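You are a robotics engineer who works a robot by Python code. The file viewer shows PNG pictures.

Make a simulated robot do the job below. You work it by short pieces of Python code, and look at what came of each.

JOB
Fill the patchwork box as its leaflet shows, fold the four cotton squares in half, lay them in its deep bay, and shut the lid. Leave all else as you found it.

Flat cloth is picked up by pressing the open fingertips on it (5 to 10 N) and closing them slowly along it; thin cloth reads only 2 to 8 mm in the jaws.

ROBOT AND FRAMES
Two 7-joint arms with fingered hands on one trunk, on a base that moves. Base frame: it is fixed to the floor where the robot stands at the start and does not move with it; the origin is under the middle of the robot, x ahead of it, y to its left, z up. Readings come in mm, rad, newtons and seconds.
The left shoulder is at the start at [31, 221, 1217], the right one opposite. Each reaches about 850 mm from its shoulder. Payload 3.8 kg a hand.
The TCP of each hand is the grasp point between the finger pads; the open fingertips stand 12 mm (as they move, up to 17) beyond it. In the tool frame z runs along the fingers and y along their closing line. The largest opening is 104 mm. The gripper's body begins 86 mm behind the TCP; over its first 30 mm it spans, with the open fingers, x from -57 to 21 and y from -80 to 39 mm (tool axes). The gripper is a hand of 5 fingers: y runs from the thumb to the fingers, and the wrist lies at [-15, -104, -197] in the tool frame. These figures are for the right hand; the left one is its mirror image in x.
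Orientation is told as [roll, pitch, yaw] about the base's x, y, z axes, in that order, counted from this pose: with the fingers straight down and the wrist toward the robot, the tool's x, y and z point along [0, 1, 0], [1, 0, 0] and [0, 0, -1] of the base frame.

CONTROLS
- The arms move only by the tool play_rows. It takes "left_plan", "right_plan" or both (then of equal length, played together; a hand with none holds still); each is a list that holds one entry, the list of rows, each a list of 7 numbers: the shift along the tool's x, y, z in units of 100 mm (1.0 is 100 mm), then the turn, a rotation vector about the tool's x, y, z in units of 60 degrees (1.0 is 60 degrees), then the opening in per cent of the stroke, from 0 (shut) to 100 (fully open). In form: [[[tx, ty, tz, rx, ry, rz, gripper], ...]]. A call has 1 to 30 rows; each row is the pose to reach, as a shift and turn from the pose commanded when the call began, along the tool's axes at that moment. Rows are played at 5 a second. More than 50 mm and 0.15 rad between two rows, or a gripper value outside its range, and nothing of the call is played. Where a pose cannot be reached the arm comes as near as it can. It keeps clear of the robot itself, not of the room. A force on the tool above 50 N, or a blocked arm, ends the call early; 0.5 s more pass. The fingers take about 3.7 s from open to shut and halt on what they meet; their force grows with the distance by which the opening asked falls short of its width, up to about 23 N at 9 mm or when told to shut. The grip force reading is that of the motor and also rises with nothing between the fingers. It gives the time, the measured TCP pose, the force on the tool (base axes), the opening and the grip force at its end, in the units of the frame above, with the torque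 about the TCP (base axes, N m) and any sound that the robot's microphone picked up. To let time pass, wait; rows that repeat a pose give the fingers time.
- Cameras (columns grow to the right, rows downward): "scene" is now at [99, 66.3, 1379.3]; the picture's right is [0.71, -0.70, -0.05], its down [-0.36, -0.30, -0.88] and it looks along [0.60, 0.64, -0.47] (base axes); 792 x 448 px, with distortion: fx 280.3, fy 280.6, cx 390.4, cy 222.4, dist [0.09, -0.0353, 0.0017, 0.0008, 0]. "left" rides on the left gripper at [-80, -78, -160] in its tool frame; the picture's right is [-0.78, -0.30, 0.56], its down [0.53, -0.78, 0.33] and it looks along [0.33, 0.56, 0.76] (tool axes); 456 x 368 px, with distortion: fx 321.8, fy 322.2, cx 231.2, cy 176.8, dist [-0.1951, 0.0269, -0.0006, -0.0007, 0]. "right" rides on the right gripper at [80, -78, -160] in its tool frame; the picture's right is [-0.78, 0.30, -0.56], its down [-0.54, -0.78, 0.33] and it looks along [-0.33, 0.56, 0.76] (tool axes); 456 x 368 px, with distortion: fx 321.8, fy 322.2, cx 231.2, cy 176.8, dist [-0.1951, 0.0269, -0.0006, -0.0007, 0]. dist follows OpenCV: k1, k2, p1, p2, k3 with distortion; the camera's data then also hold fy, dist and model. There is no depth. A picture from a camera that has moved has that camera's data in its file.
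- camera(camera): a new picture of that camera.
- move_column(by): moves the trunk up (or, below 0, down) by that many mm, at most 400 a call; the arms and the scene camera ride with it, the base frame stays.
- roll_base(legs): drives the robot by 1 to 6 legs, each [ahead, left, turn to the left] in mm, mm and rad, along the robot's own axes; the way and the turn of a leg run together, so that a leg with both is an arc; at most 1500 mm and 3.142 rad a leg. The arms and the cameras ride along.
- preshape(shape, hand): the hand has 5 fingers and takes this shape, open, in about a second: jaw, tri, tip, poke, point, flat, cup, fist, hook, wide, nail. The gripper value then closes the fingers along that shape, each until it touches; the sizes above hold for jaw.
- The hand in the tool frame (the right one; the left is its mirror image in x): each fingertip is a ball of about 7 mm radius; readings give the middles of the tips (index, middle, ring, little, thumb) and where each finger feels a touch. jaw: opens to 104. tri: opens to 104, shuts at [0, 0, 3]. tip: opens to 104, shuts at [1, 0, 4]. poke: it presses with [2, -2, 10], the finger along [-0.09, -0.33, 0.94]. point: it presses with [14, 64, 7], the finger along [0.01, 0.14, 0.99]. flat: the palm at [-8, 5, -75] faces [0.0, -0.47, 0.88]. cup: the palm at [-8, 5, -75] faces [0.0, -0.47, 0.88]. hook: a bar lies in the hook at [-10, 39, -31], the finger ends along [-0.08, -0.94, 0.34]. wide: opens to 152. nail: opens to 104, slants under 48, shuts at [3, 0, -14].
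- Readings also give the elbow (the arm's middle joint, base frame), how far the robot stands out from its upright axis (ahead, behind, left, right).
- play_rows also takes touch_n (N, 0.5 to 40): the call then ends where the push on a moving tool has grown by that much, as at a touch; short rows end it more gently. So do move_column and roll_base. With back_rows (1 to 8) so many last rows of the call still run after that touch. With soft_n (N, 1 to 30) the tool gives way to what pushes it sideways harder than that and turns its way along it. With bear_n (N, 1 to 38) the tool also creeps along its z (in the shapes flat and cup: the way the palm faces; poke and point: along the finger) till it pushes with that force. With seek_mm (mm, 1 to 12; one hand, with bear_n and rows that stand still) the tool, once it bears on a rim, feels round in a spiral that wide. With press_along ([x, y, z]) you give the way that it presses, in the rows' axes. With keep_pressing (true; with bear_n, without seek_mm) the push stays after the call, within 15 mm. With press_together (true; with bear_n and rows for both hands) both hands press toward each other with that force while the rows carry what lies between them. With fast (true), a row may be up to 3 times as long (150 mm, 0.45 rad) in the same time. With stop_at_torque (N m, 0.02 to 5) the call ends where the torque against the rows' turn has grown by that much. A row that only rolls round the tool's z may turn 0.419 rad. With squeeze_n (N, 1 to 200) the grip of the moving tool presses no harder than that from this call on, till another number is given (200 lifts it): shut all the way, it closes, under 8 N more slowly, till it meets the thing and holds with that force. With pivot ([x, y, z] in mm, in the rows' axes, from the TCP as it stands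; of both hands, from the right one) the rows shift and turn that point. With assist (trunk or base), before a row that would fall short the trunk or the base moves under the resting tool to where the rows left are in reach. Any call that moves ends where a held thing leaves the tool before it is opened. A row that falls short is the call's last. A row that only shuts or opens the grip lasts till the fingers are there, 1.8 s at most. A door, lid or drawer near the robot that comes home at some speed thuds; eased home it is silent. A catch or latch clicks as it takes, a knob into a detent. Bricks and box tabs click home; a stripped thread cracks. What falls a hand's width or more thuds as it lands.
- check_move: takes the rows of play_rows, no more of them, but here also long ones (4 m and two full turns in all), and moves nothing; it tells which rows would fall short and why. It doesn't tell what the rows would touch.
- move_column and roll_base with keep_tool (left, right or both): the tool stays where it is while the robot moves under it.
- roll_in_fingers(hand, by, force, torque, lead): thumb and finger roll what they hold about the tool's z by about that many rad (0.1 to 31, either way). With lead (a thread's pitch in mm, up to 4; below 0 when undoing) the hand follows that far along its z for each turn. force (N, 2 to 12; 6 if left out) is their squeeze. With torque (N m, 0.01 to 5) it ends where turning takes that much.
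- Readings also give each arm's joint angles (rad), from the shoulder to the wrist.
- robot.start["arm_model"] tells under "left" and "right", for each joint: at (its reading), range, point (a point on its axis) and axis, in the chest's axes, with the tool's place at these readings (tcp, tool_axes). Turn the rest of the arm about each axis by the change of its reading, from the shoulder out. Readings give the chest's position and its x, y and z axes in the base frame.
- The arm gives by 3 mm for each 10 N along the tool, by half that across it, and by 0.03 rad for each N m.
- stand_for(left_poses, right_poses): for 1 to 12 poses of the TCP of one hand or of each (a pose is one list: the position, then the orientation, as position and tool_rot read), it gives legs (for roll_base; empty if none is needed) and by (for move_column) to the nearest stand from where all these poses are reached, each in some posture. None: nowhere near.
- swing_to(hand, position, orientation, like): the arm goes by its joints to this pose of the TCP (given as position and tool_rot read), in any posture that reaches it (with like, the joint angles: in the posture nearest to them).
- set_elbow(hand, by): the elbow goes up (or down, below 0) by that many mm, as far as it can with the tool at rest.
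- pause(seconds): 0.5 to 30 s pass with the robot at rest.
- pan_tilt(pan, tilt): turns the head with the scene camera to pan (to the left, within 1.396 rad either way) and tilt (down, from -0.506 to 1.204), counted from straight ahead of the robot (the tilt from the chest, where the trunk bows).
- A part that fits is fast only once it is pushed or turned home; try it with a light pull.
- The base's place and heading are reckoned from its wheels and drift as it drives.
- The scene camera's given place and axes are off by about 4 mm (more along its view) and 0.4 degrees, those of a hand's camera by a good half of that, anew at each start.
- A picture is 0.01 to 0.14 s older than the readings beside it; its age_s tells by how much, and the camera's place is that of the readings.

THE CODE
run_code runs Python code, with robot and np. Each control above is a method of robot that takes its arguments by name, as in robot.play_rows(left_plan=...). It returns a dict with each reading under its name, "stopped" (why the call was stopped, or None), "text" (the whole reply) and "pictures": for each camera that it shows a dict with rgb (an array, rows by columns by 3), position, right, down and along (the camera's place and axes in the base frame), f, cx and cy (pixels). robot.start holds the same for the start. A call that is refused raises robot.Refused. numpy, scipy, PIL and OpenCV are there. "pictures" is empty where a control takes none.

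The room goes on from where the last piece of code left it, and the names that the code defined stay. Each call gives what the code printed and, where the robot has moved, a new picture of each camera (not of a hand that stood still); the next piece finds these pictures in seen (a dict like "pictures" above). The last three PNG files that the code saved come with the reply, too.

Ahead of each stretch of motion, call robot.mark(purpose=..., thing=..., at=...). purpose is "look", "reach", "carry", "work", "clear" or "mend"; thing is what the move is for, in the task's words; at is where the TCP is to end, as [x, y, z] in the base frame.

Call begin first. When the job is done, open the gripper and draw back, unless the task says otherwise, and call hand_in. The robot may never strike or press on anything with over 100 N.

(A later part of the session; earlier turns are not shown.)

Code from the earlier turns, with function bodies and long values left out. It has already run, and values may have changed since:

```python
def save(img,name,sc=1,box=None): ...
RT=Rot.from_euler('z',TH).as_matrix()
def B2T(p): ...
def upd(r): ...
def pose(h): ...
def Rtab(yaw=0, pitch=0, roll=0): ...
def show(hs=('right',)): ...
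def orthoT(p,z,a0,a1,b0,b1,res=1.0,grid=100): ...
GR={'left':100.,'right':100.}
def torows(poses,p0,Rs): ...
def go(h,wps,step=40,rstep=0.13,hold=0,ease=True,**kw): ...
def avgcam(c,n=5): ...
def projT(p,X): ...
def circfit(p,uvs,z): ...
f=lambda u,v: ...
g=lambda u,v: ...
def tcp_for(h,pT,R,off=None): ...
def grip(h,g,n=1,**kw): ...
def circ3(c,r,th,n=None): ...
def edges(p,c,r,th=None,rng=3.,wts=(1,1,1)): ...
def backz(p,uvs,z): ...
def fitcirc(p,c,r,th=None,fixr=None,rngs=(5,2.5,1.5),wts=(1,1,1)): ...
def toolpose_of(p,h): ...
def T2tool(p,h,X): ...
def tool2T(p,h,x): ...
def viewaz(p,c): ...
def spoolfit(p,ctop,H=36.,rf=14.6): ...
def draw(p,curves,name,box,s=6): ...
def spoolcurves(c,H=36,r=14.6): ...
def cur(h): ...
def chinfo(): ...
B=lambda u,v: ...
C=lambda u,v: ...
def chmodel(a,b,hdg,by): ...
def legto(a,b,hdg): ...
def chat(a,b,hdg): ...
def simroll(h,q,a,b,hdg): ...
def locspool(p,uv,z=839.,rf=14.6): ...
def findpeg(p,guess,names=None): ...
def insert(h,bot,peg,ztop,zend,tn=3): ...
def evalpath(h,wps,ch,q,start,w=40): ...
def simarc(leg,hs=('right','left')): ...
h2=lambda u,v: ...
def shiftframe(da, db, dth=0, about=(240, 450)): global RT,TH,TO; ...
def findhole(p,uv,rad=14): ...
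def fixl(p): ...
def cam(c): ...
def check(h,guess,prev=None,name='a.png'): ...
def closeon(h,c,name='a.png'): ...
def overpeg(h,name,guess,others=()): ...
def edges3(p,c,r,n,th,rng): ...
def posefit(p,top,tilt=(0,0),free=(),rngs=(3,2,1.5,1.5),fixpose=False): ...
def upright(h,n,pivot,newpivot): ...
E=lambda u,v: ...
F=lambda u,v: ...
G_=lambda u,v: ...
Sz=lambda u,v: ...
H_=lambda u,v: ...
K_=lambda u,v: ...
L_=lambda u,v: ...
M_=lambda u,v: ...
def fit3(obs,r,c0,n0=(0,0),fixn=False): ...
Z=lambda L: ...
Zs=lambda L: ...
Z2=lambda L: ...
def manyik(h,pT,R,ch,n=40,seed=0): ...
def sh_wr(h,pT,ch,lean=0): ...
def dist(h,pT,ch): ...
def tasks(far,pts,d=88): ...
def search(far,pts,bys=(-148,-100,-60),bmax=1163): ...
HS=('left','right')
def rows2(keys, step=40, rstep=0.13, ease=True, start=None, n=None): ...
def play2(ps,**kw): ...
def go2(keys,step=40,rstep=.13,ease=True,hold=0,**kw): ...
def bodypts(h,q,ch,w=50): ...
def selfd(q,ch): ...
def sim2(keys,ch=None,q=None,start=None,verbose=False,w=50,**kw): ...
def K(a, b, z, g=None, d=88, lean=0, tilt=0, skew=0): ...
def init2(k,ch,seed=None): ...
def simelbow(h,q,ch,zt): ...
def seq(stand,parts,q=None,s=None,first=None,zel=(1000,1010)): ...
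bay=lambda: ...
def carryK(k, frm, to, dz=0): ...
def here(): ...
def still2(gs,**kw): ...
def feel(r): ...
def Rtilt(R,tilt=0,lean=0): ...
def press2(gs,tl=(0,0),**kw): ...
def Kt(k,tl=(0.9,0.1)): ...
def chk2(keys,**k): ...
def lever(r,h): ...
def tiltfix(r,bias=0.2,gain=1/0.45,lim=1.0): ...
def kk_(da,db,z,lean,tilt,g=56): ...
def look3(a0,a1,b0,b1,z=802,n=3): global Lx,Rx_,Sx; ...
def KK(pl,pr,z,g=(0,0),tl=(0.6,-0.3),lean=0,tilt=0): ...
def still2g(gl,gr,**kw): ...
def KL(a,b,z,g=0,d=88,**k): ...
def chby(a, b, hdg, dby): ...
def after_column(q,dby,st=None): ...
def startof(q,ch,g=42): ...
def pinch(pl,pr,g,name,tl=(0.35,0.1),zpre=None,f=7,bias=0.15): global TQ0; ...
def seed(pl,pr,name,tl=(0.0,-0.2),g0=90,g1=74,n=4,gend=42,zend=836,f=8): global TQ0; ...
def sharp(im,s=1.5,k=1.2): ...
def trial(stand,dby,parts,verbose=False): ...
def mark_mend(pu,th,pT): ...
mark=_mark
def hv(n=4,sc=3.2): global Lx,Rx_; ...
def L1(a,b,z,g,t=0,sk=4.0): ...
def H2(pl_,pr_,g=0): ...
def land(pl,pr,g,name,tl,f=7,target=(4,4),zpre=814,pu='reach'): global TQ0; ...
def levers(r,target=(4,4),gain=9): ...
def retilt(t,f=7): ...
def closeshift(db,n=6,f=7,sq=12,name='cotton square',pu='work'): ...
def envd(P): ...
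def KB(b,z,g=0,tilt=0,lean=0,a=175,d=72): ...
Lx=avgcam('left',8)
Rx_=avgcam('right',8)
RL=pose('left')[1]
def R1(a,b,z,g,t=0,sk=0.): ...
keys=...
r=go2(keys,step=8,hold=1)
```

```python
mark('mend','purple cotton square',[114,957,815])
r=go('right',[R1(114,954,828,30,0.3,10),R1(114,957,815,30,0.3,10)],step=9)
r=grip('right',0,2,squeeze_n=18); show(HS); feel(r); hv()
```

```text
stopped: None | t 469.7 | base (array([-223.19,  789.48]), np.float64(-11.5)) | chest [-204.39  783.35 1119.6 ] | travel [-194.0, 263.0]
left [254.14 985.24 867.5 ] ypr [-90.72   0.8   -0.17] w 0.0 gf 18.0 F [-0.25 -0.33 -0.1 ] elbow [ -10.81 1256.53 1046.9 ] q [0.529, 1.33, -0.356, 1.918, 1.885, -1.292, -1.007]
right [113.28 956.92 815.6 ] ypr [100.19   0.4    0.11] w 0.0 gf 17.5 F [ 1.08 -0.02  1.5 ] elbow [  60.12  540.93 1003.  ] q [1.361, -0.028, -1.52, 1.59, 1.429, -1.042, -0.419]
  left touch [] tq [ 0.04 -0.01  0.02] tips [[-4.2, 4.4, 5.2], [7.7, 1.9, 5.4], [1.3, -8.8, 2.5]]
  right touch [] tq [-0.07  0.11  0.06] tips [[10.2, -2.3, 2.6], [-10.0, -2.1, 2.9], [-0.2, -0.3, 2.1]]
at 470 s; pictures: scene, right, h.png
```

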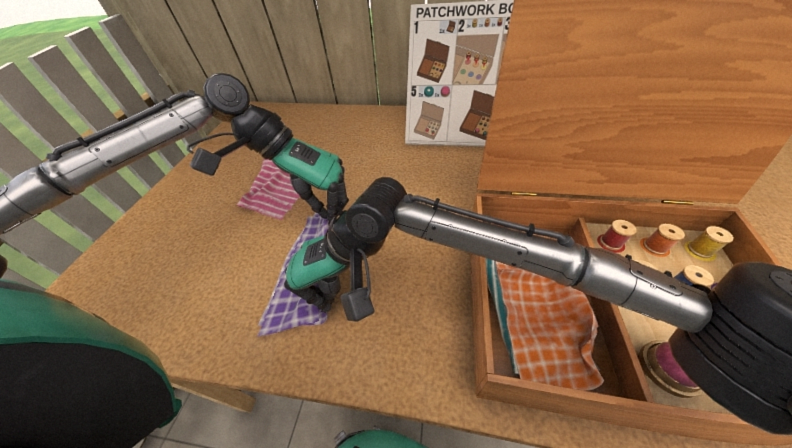

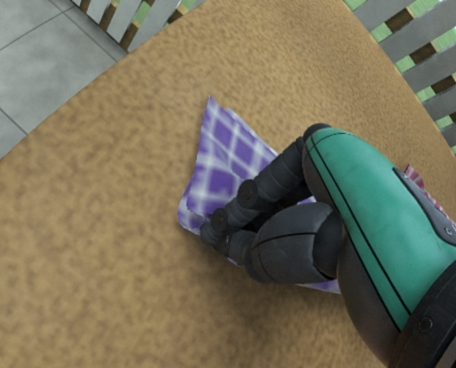

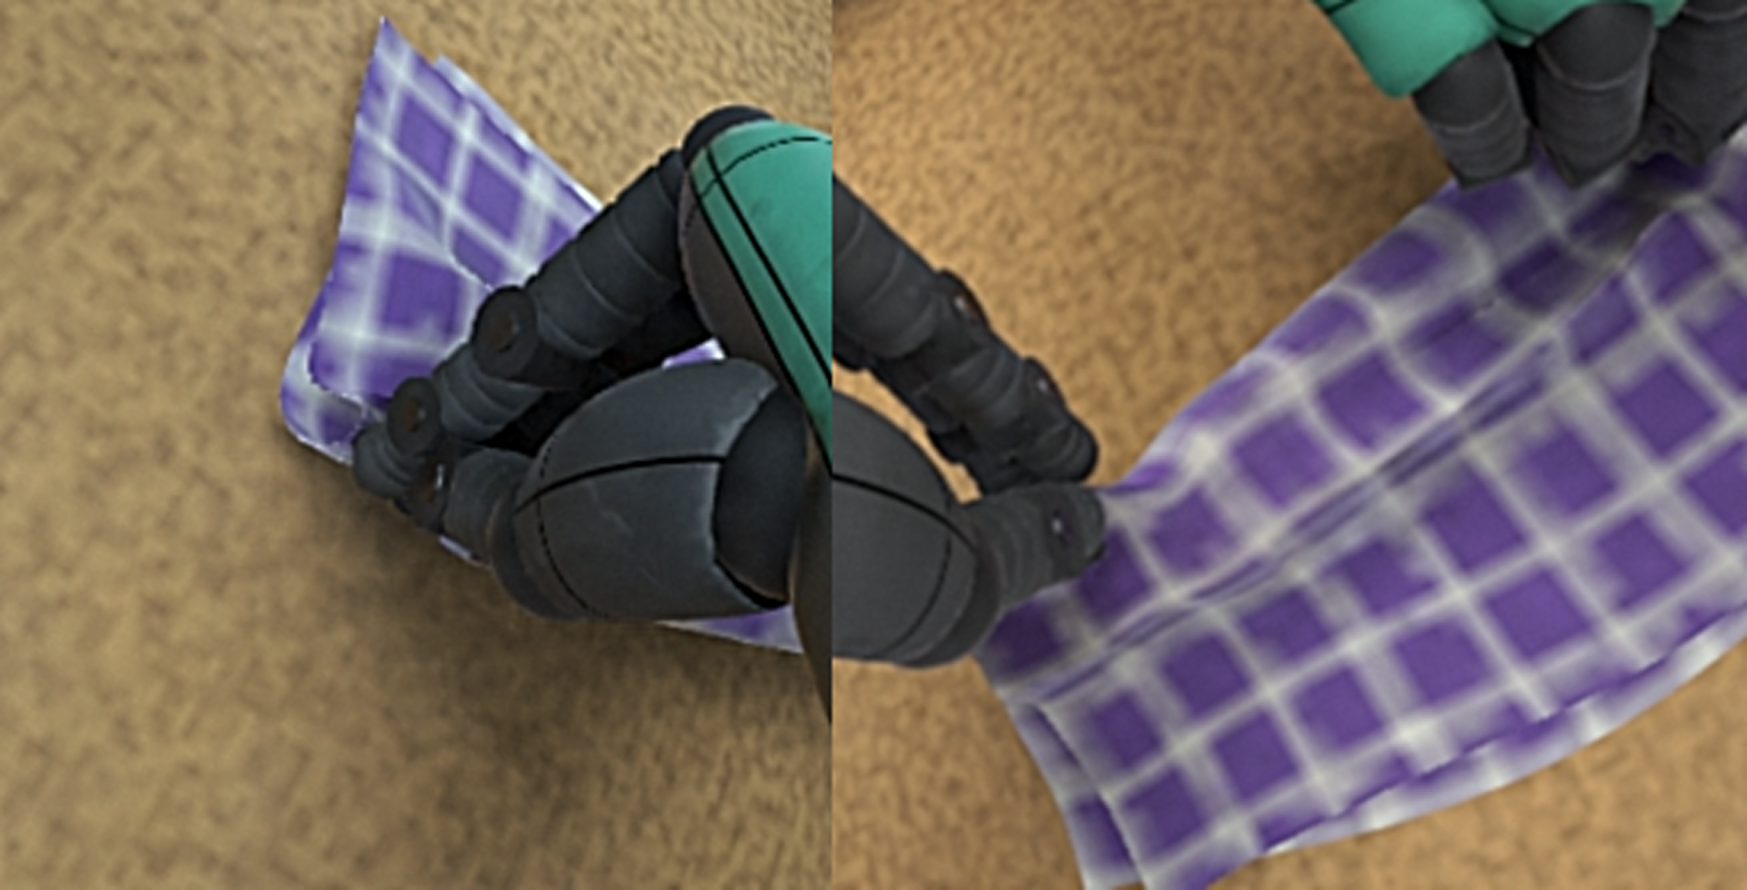

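```python
mark('carry','purple cotton square',[183,990,875])
keys=[{'right':R1(114,966,835,0,0.3,8)},KK((254,992),(112,990),875,0,(-0.4,0.3))]
q,s=sim2(keys,step=12)
r=go2(keys,step=12); show(HS); feel(r); hv()
```

```text
left {'e': 0, 'arm': (175, 'table'), 'hand': (999,), 'q4': [1.92, 1.93], 'q6': 1.29, 'dq': 0.02, 'el': [-17.0, 1261.0, 1060.0]} [0.49, 1.38, -0.33, 1.93, 1.93, -1.26, -1.01]
   right {'e': 0, 'arm': (51, 'box'), 'hand': (999,), 'q4': [1.59, 1.61], 'q6': 1.08, 'dq': 0.06, 'el': [71.0, 565.0, 1033.0]} [1.46, -0.12, -1.46, 1.6, 1.35, -1.08, -0.12]
   self [ 66 149  16] rows 7
stopped: None | t 471.9 | base (array([-223.23,  789.39]), np.float64(-11.5)) | chest [-204.03  783.42 1118.8 ] | travel [-194.0, 263.0]
left [253.5  991.92 874.9 ] ypr [-89.29  -0.11  -0.17] w 0.0 gf 17.9 F [ 0.18 -0.08  0.1 ] elbow [ -17.45 1261.63 1061.  ] q [0.485, 1.389, -0.321, 1.925, 1.946, -1.253, -1.019]
right [111.99 989.96 874.8 ] ypr [90.9   0.29 -0.17] w 0.0 gf 3.1 F [ 0.95 -0.08  0.3 ] elbow [  75.93  562.57 1049.9 ] q [1.531, -0.112, -1.515, 1.613, 1.408, -1.021, -0.099]
  left touch [] tq [0.01 0.02 0.  ] tips [[-4.2, 4.4, 5.2], [7.7, 1.9, 5.4], [1.3, -8.8, 2.5]]
  right touch [] tq [-0.02  0.12  0.04] tips [[10.3, 0.8, 3.5], [-9.6, -0.3, 3.0], [-0.1, -1.1, 1.0]]
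at 472 s; pictures: scene, right, left, h.png
```

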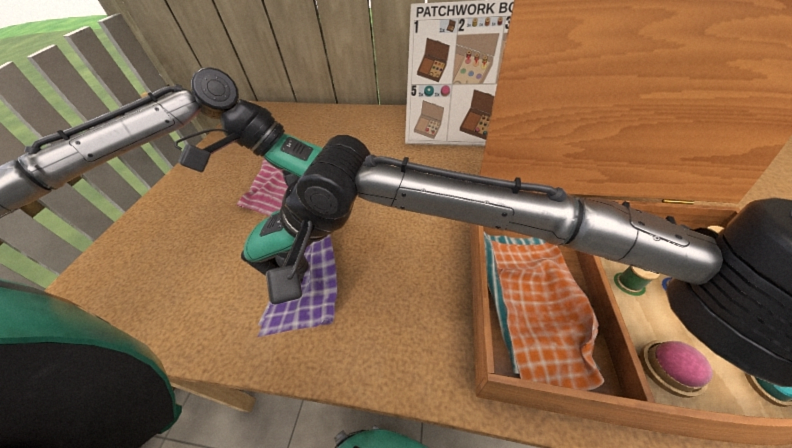

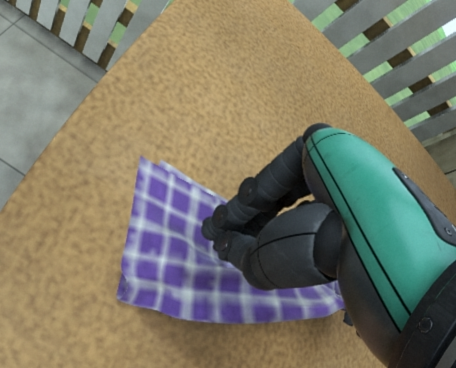

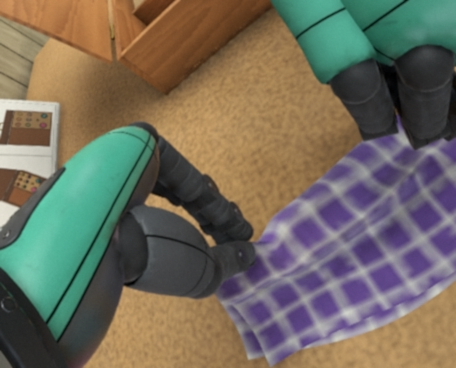

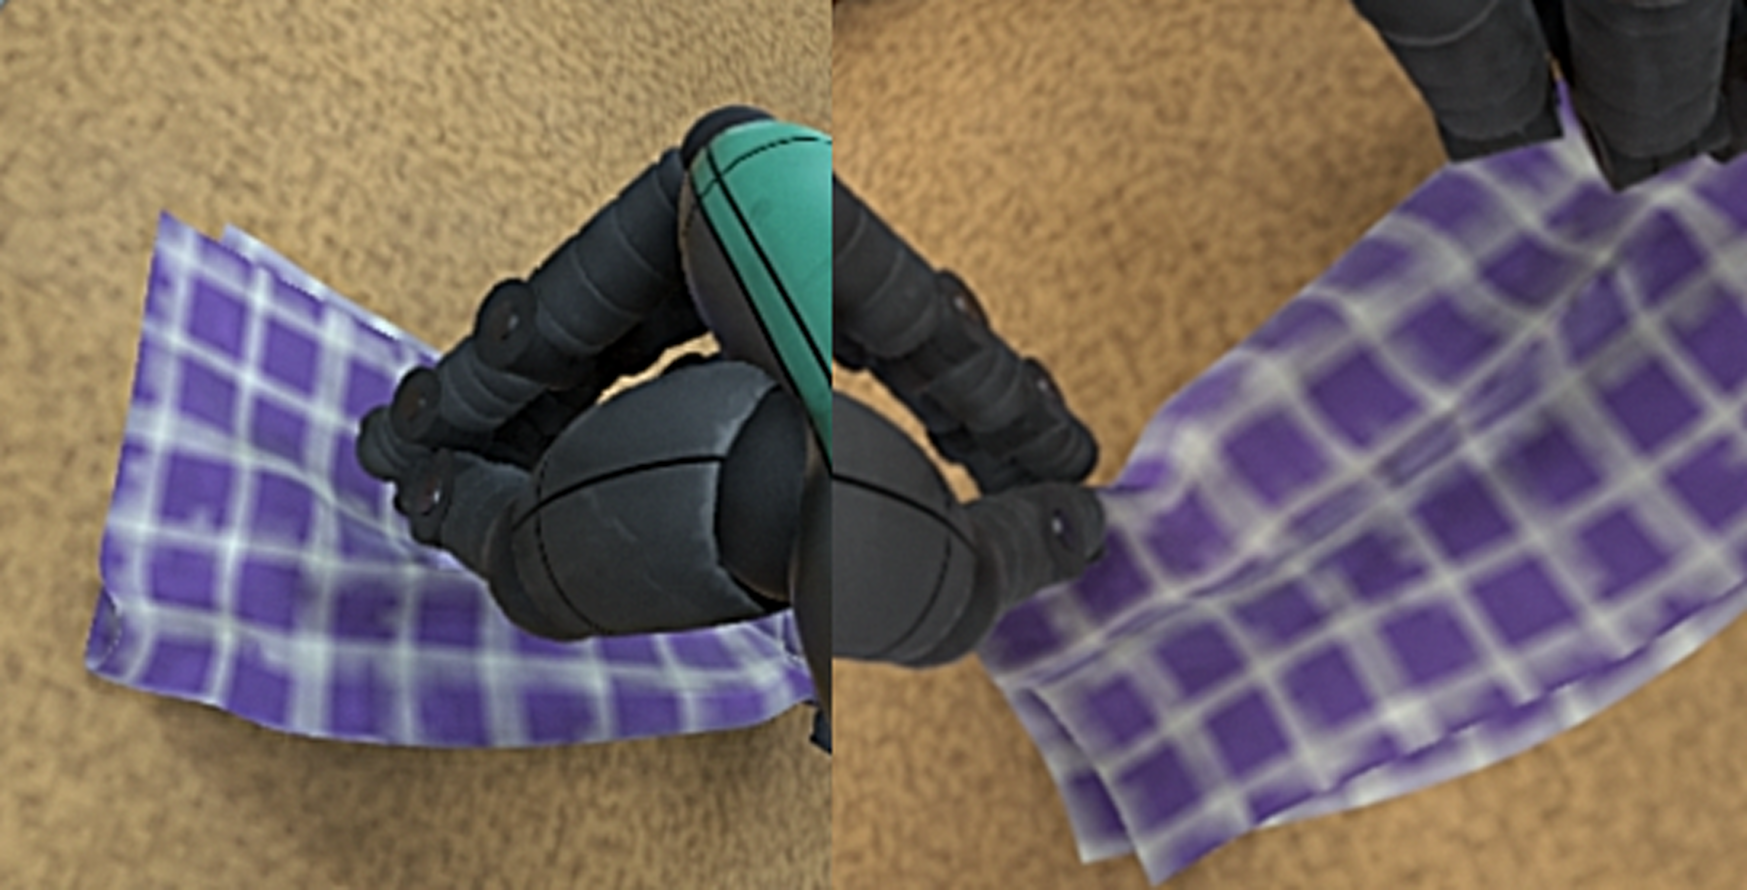

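```python
Sx=avgcam('scene',4)
save(np.hstack([sharp(orthoT(p_,808,40,340,900,1090,0.4,20),3) for p_ in (Sx,Rx_,Lx)]),'o.png')
print(B2T(Sx['position']),B2T(Rx_['position']),B2T(Lx['position']))
```

```text
[ -65.6   788.86 1241.4 ] [  32.02  912.12 1035.4 ] [ 172.09 1068.82 1034.77]
at 472 s; pictures: o.png
```

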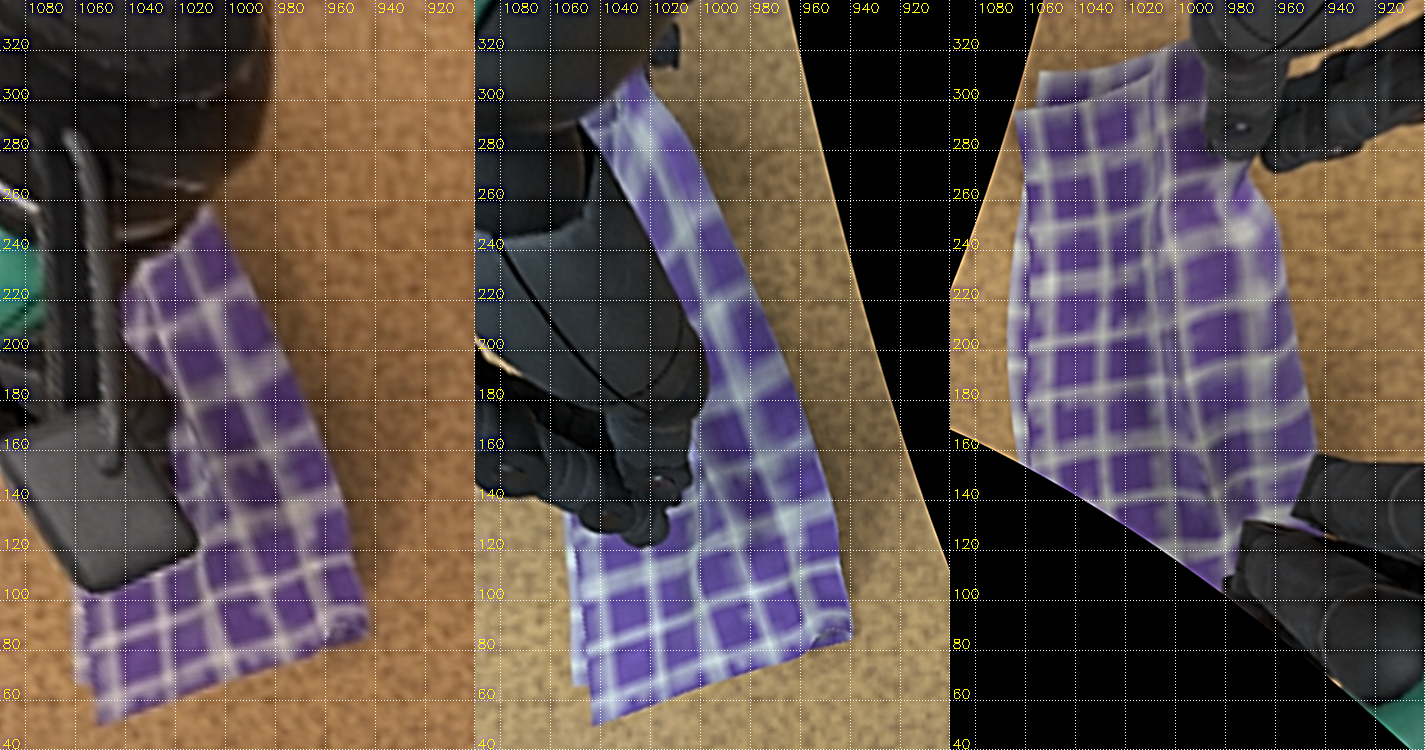

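```python
mark('mend','purple cotton square',[130,955,815])
keys=[{'left':L1(252,990,890,0,0,4),'right':R1(120,965,872,30,-5,8)},{'left':L1(251,988,903,0,0,8),'right':R1(128,955,862,42,-10,12)}]
q,s=sim2(keys,step=10)
r=go2(keys,step=10,hold=1); show(HS); feel(r); hv()
Sx=avgcam('scene',4)
save(np.hstack([sharp(orthoT(p_,808,40,340,900,1090,0.4,20),3) for p_ in (Sx,Rx_,Lx)]),'o.png')
print(B2T(Sx['position']),B2T(Rx_['position']),B2T(Lx['position']))
```

```text
left {'e': 0, 'arm': (188, 'table'), 'hand': (999,), 'q4': [1.93, 2.0], 'q6': 1.25, 'dq': 0.04, 'el': [-27.0, 1269.0, 1095.0]} [0.46, 1.51, -0.28, 2.0, 2.0, -1.15, -0.88]
   right {'e': 0, 'arm': (56, 'box'), 'hand': (999,), 'q4': [1.62, 1.66], 'q6': 1.01, 'dq': 0.11, 'el': [61.0, 512.0, 1011.0]} [1.39, 0.07, -1.45, 1.65, 1.58, -0.95, -0.56]
   self [ 59 151  20] rows 6
stopped: None | t 473.7 | base (array([-223.23,  789.39]), np.float64(-11.5)) | chest [-204.13  783.46 1118.9 ] | travel [-194.0, 263.0]
left [251.4  988.25 902.9 ] ypr [-82.01   0.     0.23] w 0.0 gf 18.1 F [-0.08 -0.18 -0.1 ] elbow [ -27.8  1270.26 1096.1 ] q [0.452, 1.515, -0.276, 2.004, 2.002, -1.141, -0.881]
right [127.96 955.91 861.7 ] ypr [102.08 -10.03  -1.89] w 40.6 gf 0.2 F [ 0.63 -0.05  0.2 ] elbow [  60.4   512.67 1009.1 ] q [1.382, 0.065, -1.445, 1.648, 1.58, -0.949, -0.56]
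  left touch [] tq [0.02 0.   0.01] tips [[-4.2, 4.4, 5.2], [7.7, 1.9, 5.4], [1.3, -8.8, 2.5]]
  right touch [] tq [-0.02  0.06  0.04] tips [[8.0, 28.7, 4.4], [-9.3, 29.4, 4.7], [-0.7, -29.8, 2.4]]
[ -65.7  788.9 1241.4] [  66.12  836.59 1003.6 ] [ 159.79 1053.6  1062.27]
at 474 s; pictures: scene, right, left, h.png, o.png
```

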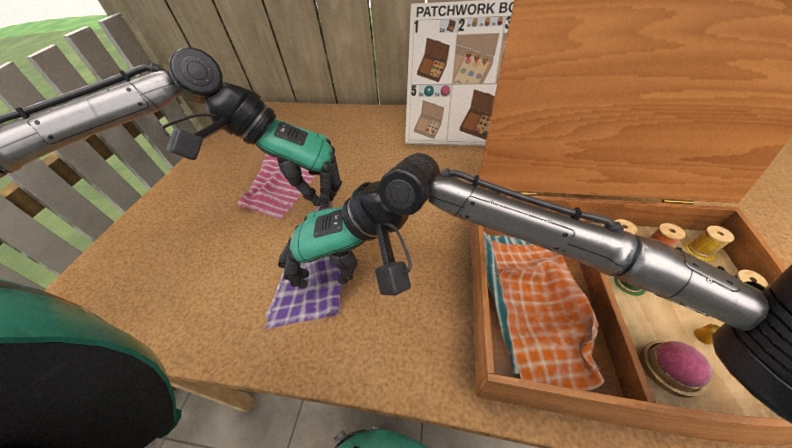

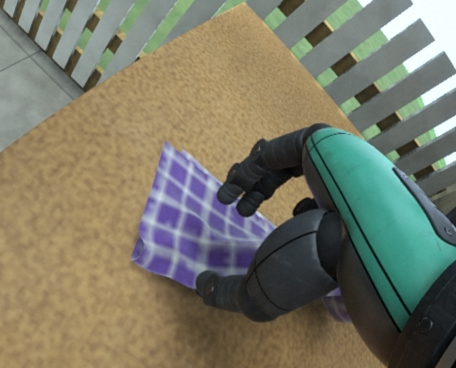

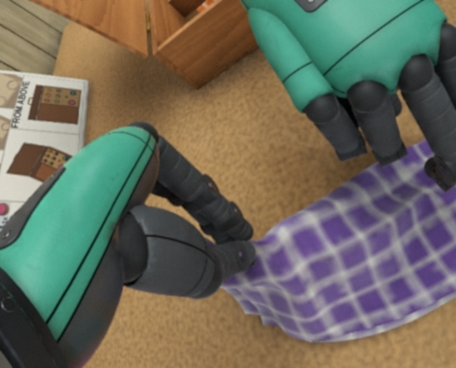

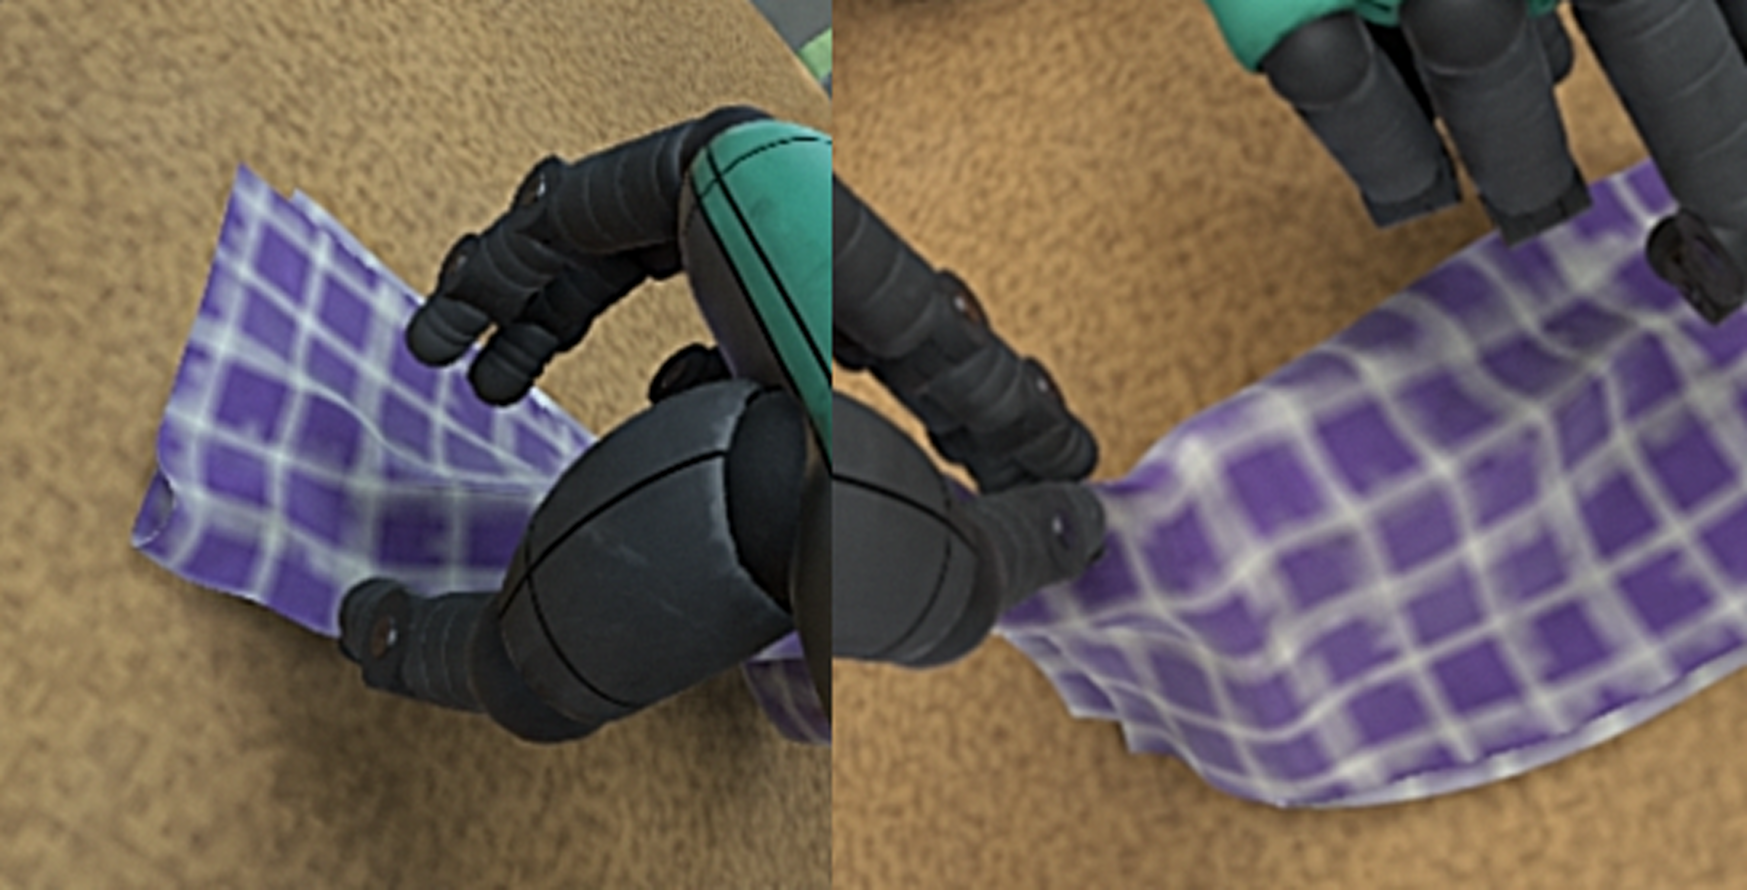

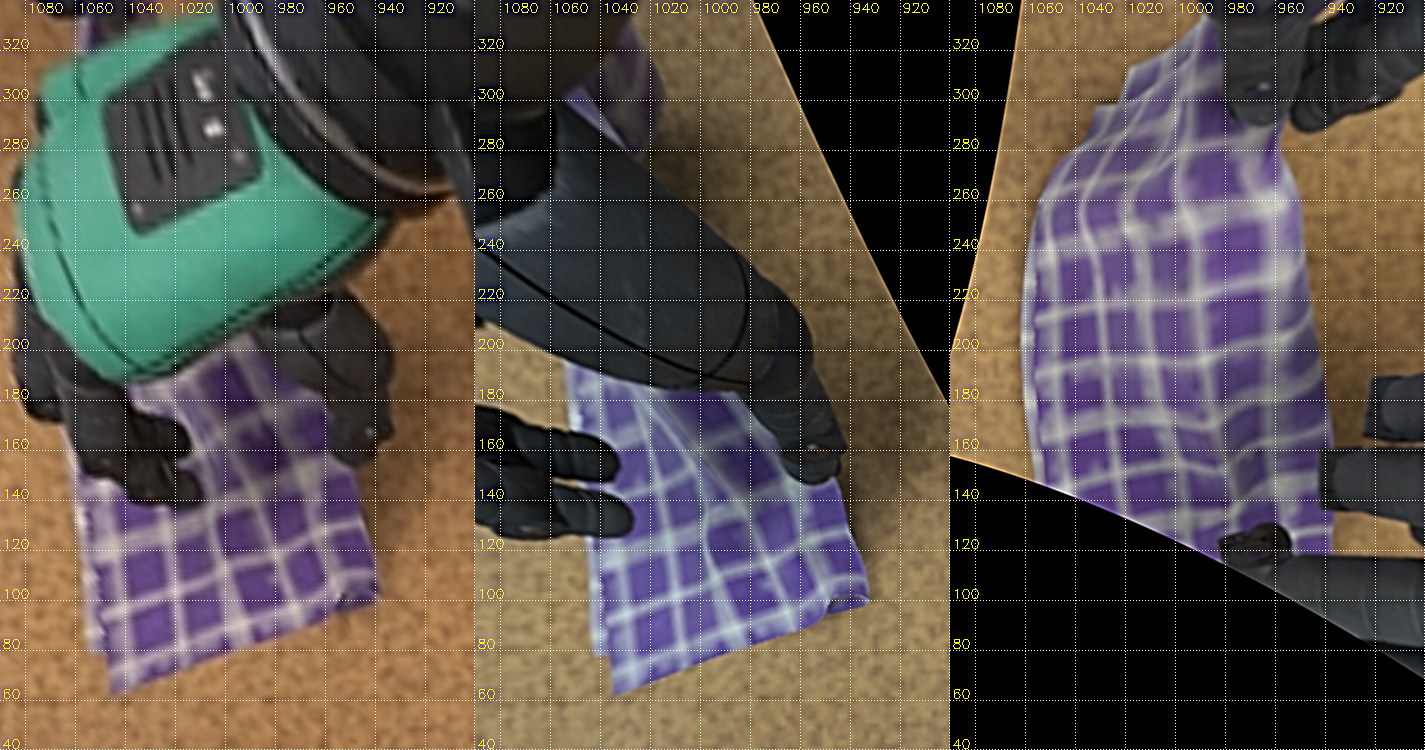

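```python
keys=[{'right':R1(143,948,840,42,-10,15)},{'right':R1(145,947,817,42,-10,15)}]
q,s=sim2(keys,step=12,w=42)
r=go('right',[k['right'] for k in keys],step=12)
r=grip('right',42,3,bear_n=3); show(HS); feel(r); hv()
```

```text
left {'e': 0, 'arm': (214, 'table'), 'hand': (999,), 'q4': [2.0, 2.0], 'q6': 1.14, 'dq': 0, 'el': [-27.0, 1270.0, 1096.0]} [0.45, 1.51, -0.28, 2.0, 2.0, -1.14, -0.88]
   right {'e': 0, 'arm': (34, 'box'), 'hand': (999,), 'q4': [1.53, 1.63], 'q6': 0.97, 'dq': 0.06, 'el': [52.0, 516.0, 990.0]} [1.31, 0.06, -1.47, 1.53, 1.62, -0.95, -0.76]
   self [ 46 154  35] rows 6
stopped: None | t 476.5 | base (array([-223.23,  789.39]), np.float64(-11.5)) | chest [-203.94  783.38 1118.8 ] | travel [-194.0, 263.0]
left [251.5  988.21 902.6 ] ypr [-82.01   0.     0.11] w 0.0 gf 17.7 F [-0.04 -0.09  0.  ] elbow [ -26.76 1270.15 1096.2 ] q [0.452, 1.515, -0.276, 2.004, 2.002, -1.141, -0.881]
right [145.56 945.94 814.7 ] ypr [105.29  -9.51  -2.58] w 44.5 gf 0.1 F [ 1.31 -0.23  1.3 ] elbow [ 51.1  516.62 988.  ] q [1.306, 0.058, -1.463, 1.531, 1.613, -0.956, -0.77]
  left touch [] tq [ 0.01 -0.    0.01] tips [[-4.2, 4.4, 5.2], [7.7, 1.9, 5.4], [1.3, -8.8, 2.5]]
  right touch [None, None, None, None, [5.0, -34.0, 12.0]] tq [-0.06  0.09  0.08] tips [[8.0, 28.7, 4.4], [-9.3, 29.4, 4.7], [0.2, -30.2, 3.1]]
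at 477 s; pictures: scene, right, h.png
```

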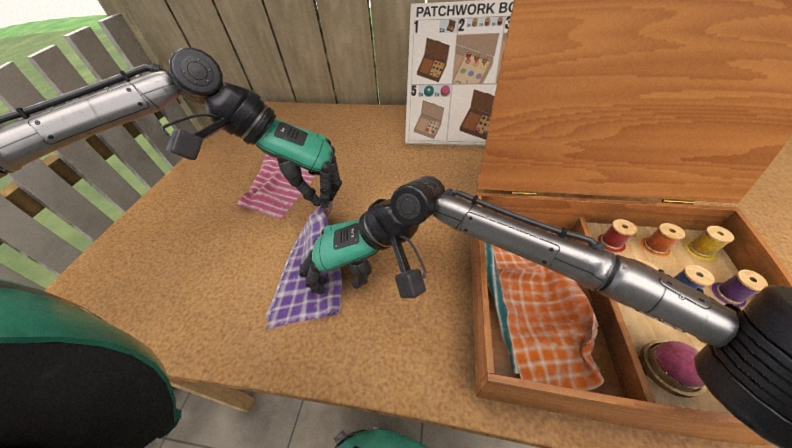

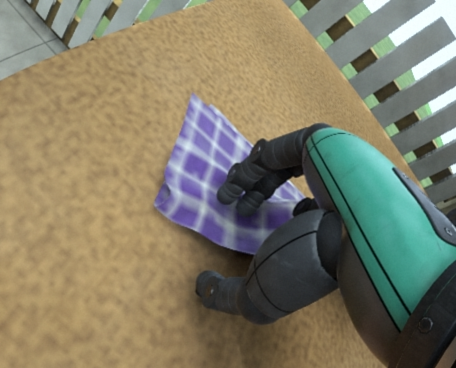

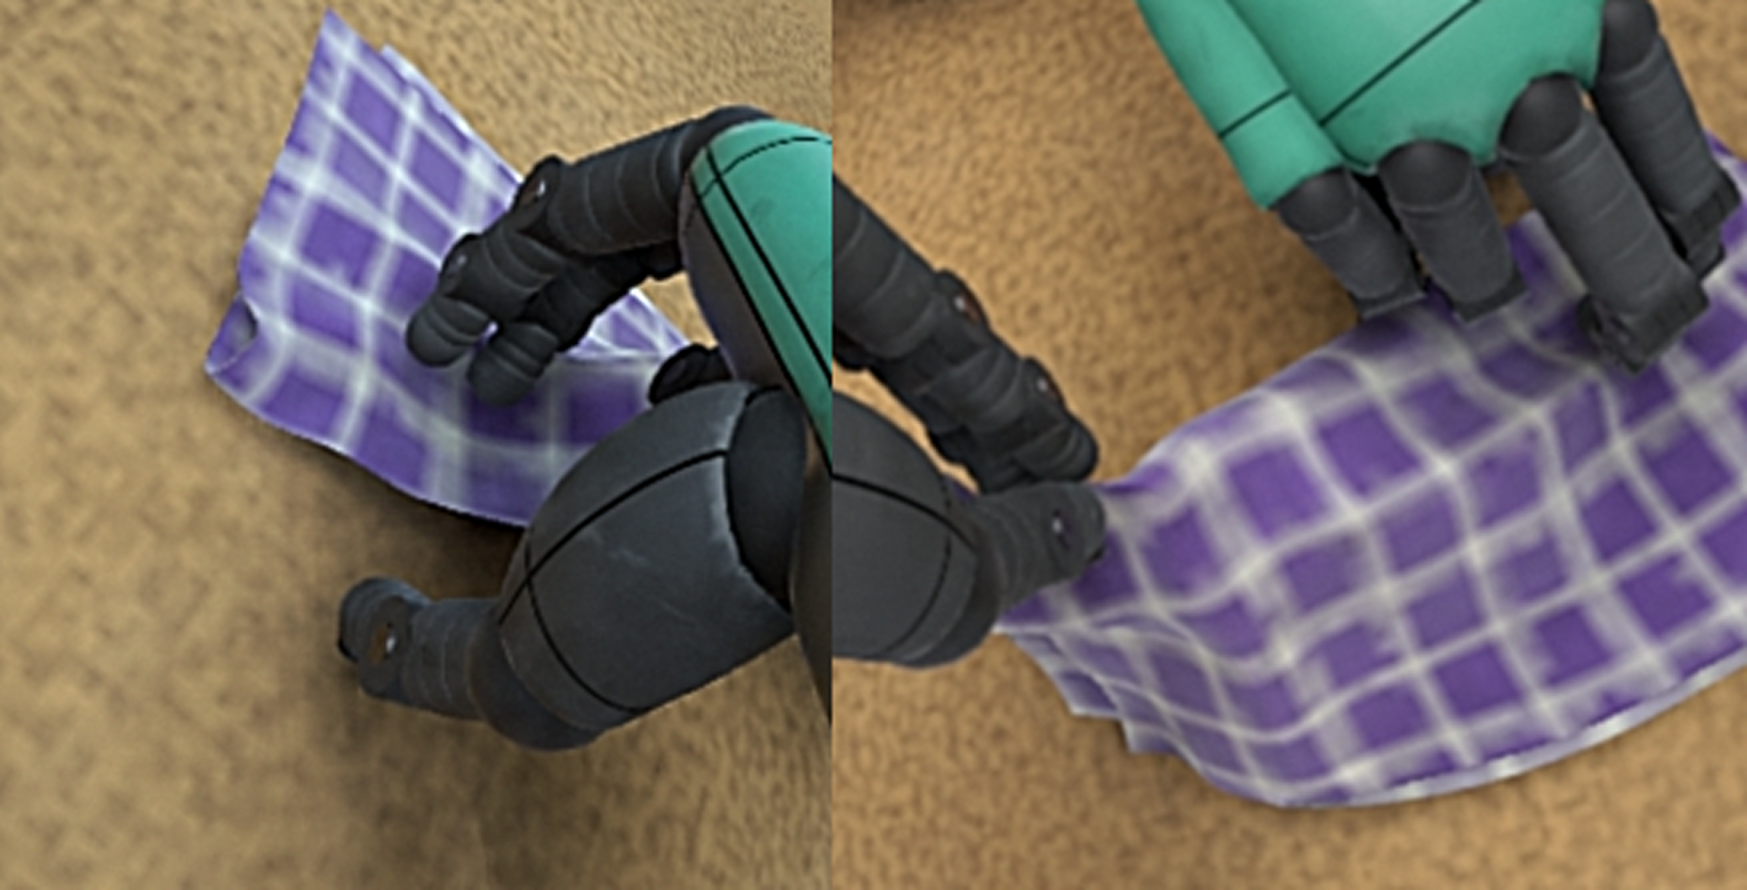

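```python
p,R=pose('right'); v=RT@np.array([-np.sin(np.radians(15)),np.cos(np.radians(15)),0]); dz=np.array([0,0,-1.])
rows=torows([(p+(v*17+dz*1.6)*(i+1)/5,R,42-16*(i+1)/5) for i in range(5)],p,R)
r=upd(robot.play_rows(right_plan=[rows])); GR['right']=26; show(('right',)); feel(r); hv()
```

```text
stopped: None | t 478.0 | base (array([-223.23,  789.39]), np.float64(-11.5)) | chest [-204.03  783.42 1118.9 ] | travel [-194.0, 263.0]
right [141.02 962.64 812.3 ] ypr [105.29  -9.63  -2.58] w 16.8 gf 2.3 F [ 0.72 -0.09  0.3 ] elbow [ 52.46 530.06 986.  ] q [1.299, 0.01, -1.473, 1.499, 1.593, -0.944, -0.75]
  left touch [] tq [0.02 0.01 0.  ] tips [[-4.2, 4.4, 5.2], [7.7, 1.9, 5.4], [1.3, -8.8, 2.5]]
  right touch [] tq [-0.02  0.07  0.04] tips [[8.0, 13.4, 3.0], [-8.5, 15.6, 3.0], [0.3, -12.5, 2.0]]
at 478 s; pictures: scene, right, h.png
```

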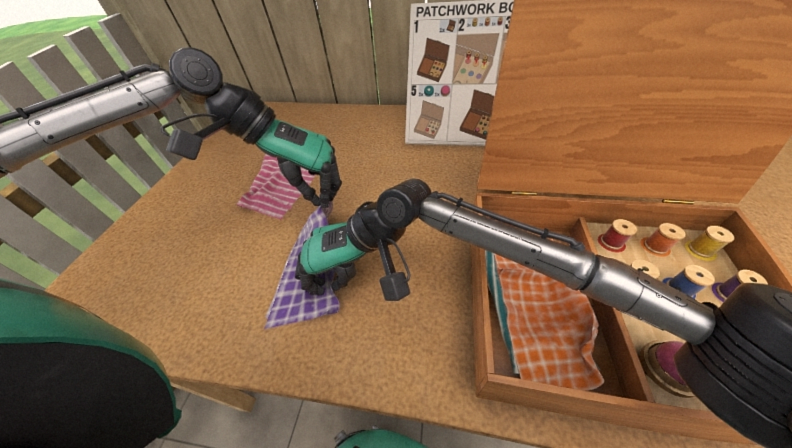

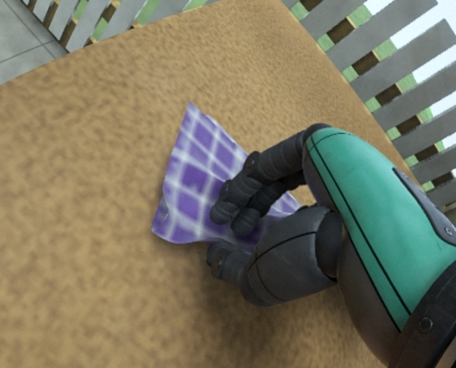

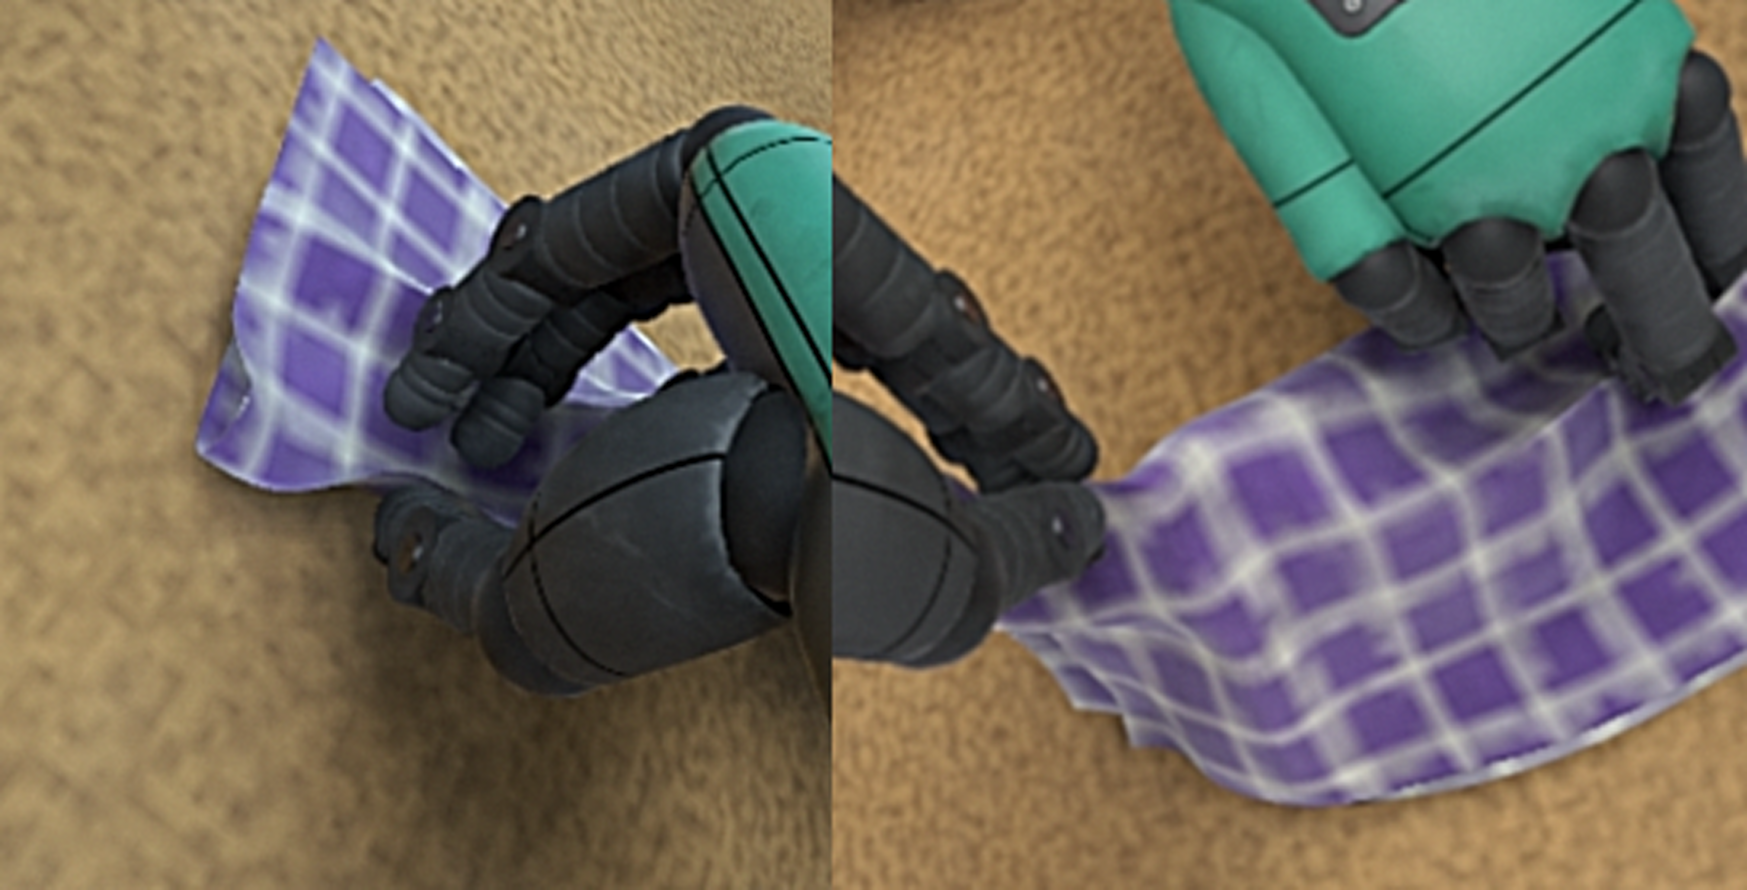

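```python
p,R=pose('right')
rows=torows([(p+(v*3+dz*1.5)*min(1,(i+1)/2),R,0) for i in range(4)],p,R)
r=upd(robot.play_rows(right_plan=[rows],squeeze_n=18)); GR['right']=0; show(('right',)); feel(r)
mark('carry','purple cotton square',[185,985,900])
keys=[{'right':R1(139,969,826,0,-8,14)},{'right':R1(133,976,850,0,-5,10)}]
r=go2(keys,step=10); show(HS); feel(r); hv()
```

```text
stopped: None | t 479.3 | base (array([-223.23,  789.39]), np.float64(-11.5)) | chest [-204.17  783.37 1118.9 ] | travel [-194.0, 263.0]
right [139.77 965.56 811.8 ] ypr [105.29  -9.63  -2.58] w 6.3 gf 17.5 F [ 1.05 -0.34  1.8 ] elbow [ 52.71 533.21 986.1 ] q [1.297, 0.002, -1.475, 1.494, 1.588, -0.941, -0.747]
  left touch [] tq [0.02 0.   0.  ] tips [[-4.2, 4.4, 5.2], [7.7, 1.9, 5.4], [1.3, -8.8, 2.5]]
  right touch [] tq [-0.02  0.08  0.04] tips [[8.8, 8.2, 2.8], [-8.0, 6.3, 1.0], [0.8, -4.2, -0.1]]
stopped: None | t 481.0 | base (array([-223.23,  789.39]), np.float64(-11.5)) | chest [-204.03  783.42 1118.6 ] | travel [-194.0, 263.0]
left [251.31 988.29 902.4 ] ypr [-82.01   0.     0.11] w 0.0 gf 17.9 F [ 0.33 -0.25  0.2 ] elbow [ -26.76 1270.15 1096.2 ] q [0.452, 1.515, -0.276, 2.004, 2.002, -1.141, -0.881]
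right [133.16 976.62 848.8 ] ypr [100.07  -4.7   -1.09] w 3.6 gf 18.2 F [ 1.04 -0.11  0.5 ] elbow [  71.32  543.78 1032.  ] q [1.471, -0.049, -1.532, 1.538, 1.58, -0.937, -0.475]
  left touch [] tq [ 0.03  0.04 -0.02] tips [[-4.2, 4.4, 5.2], [7.7, 1.9, 5.4], [1.3, -8.8, 2.5]]
  right touch [] tq [-0.05  0.12  0.06] tips [[7.7, 8.3, 4.1], [-9.7, 5.8, 3.4], [-0.6, -4.3, 0.7]]
at 481 s; pictures: scene, right, h.png
```

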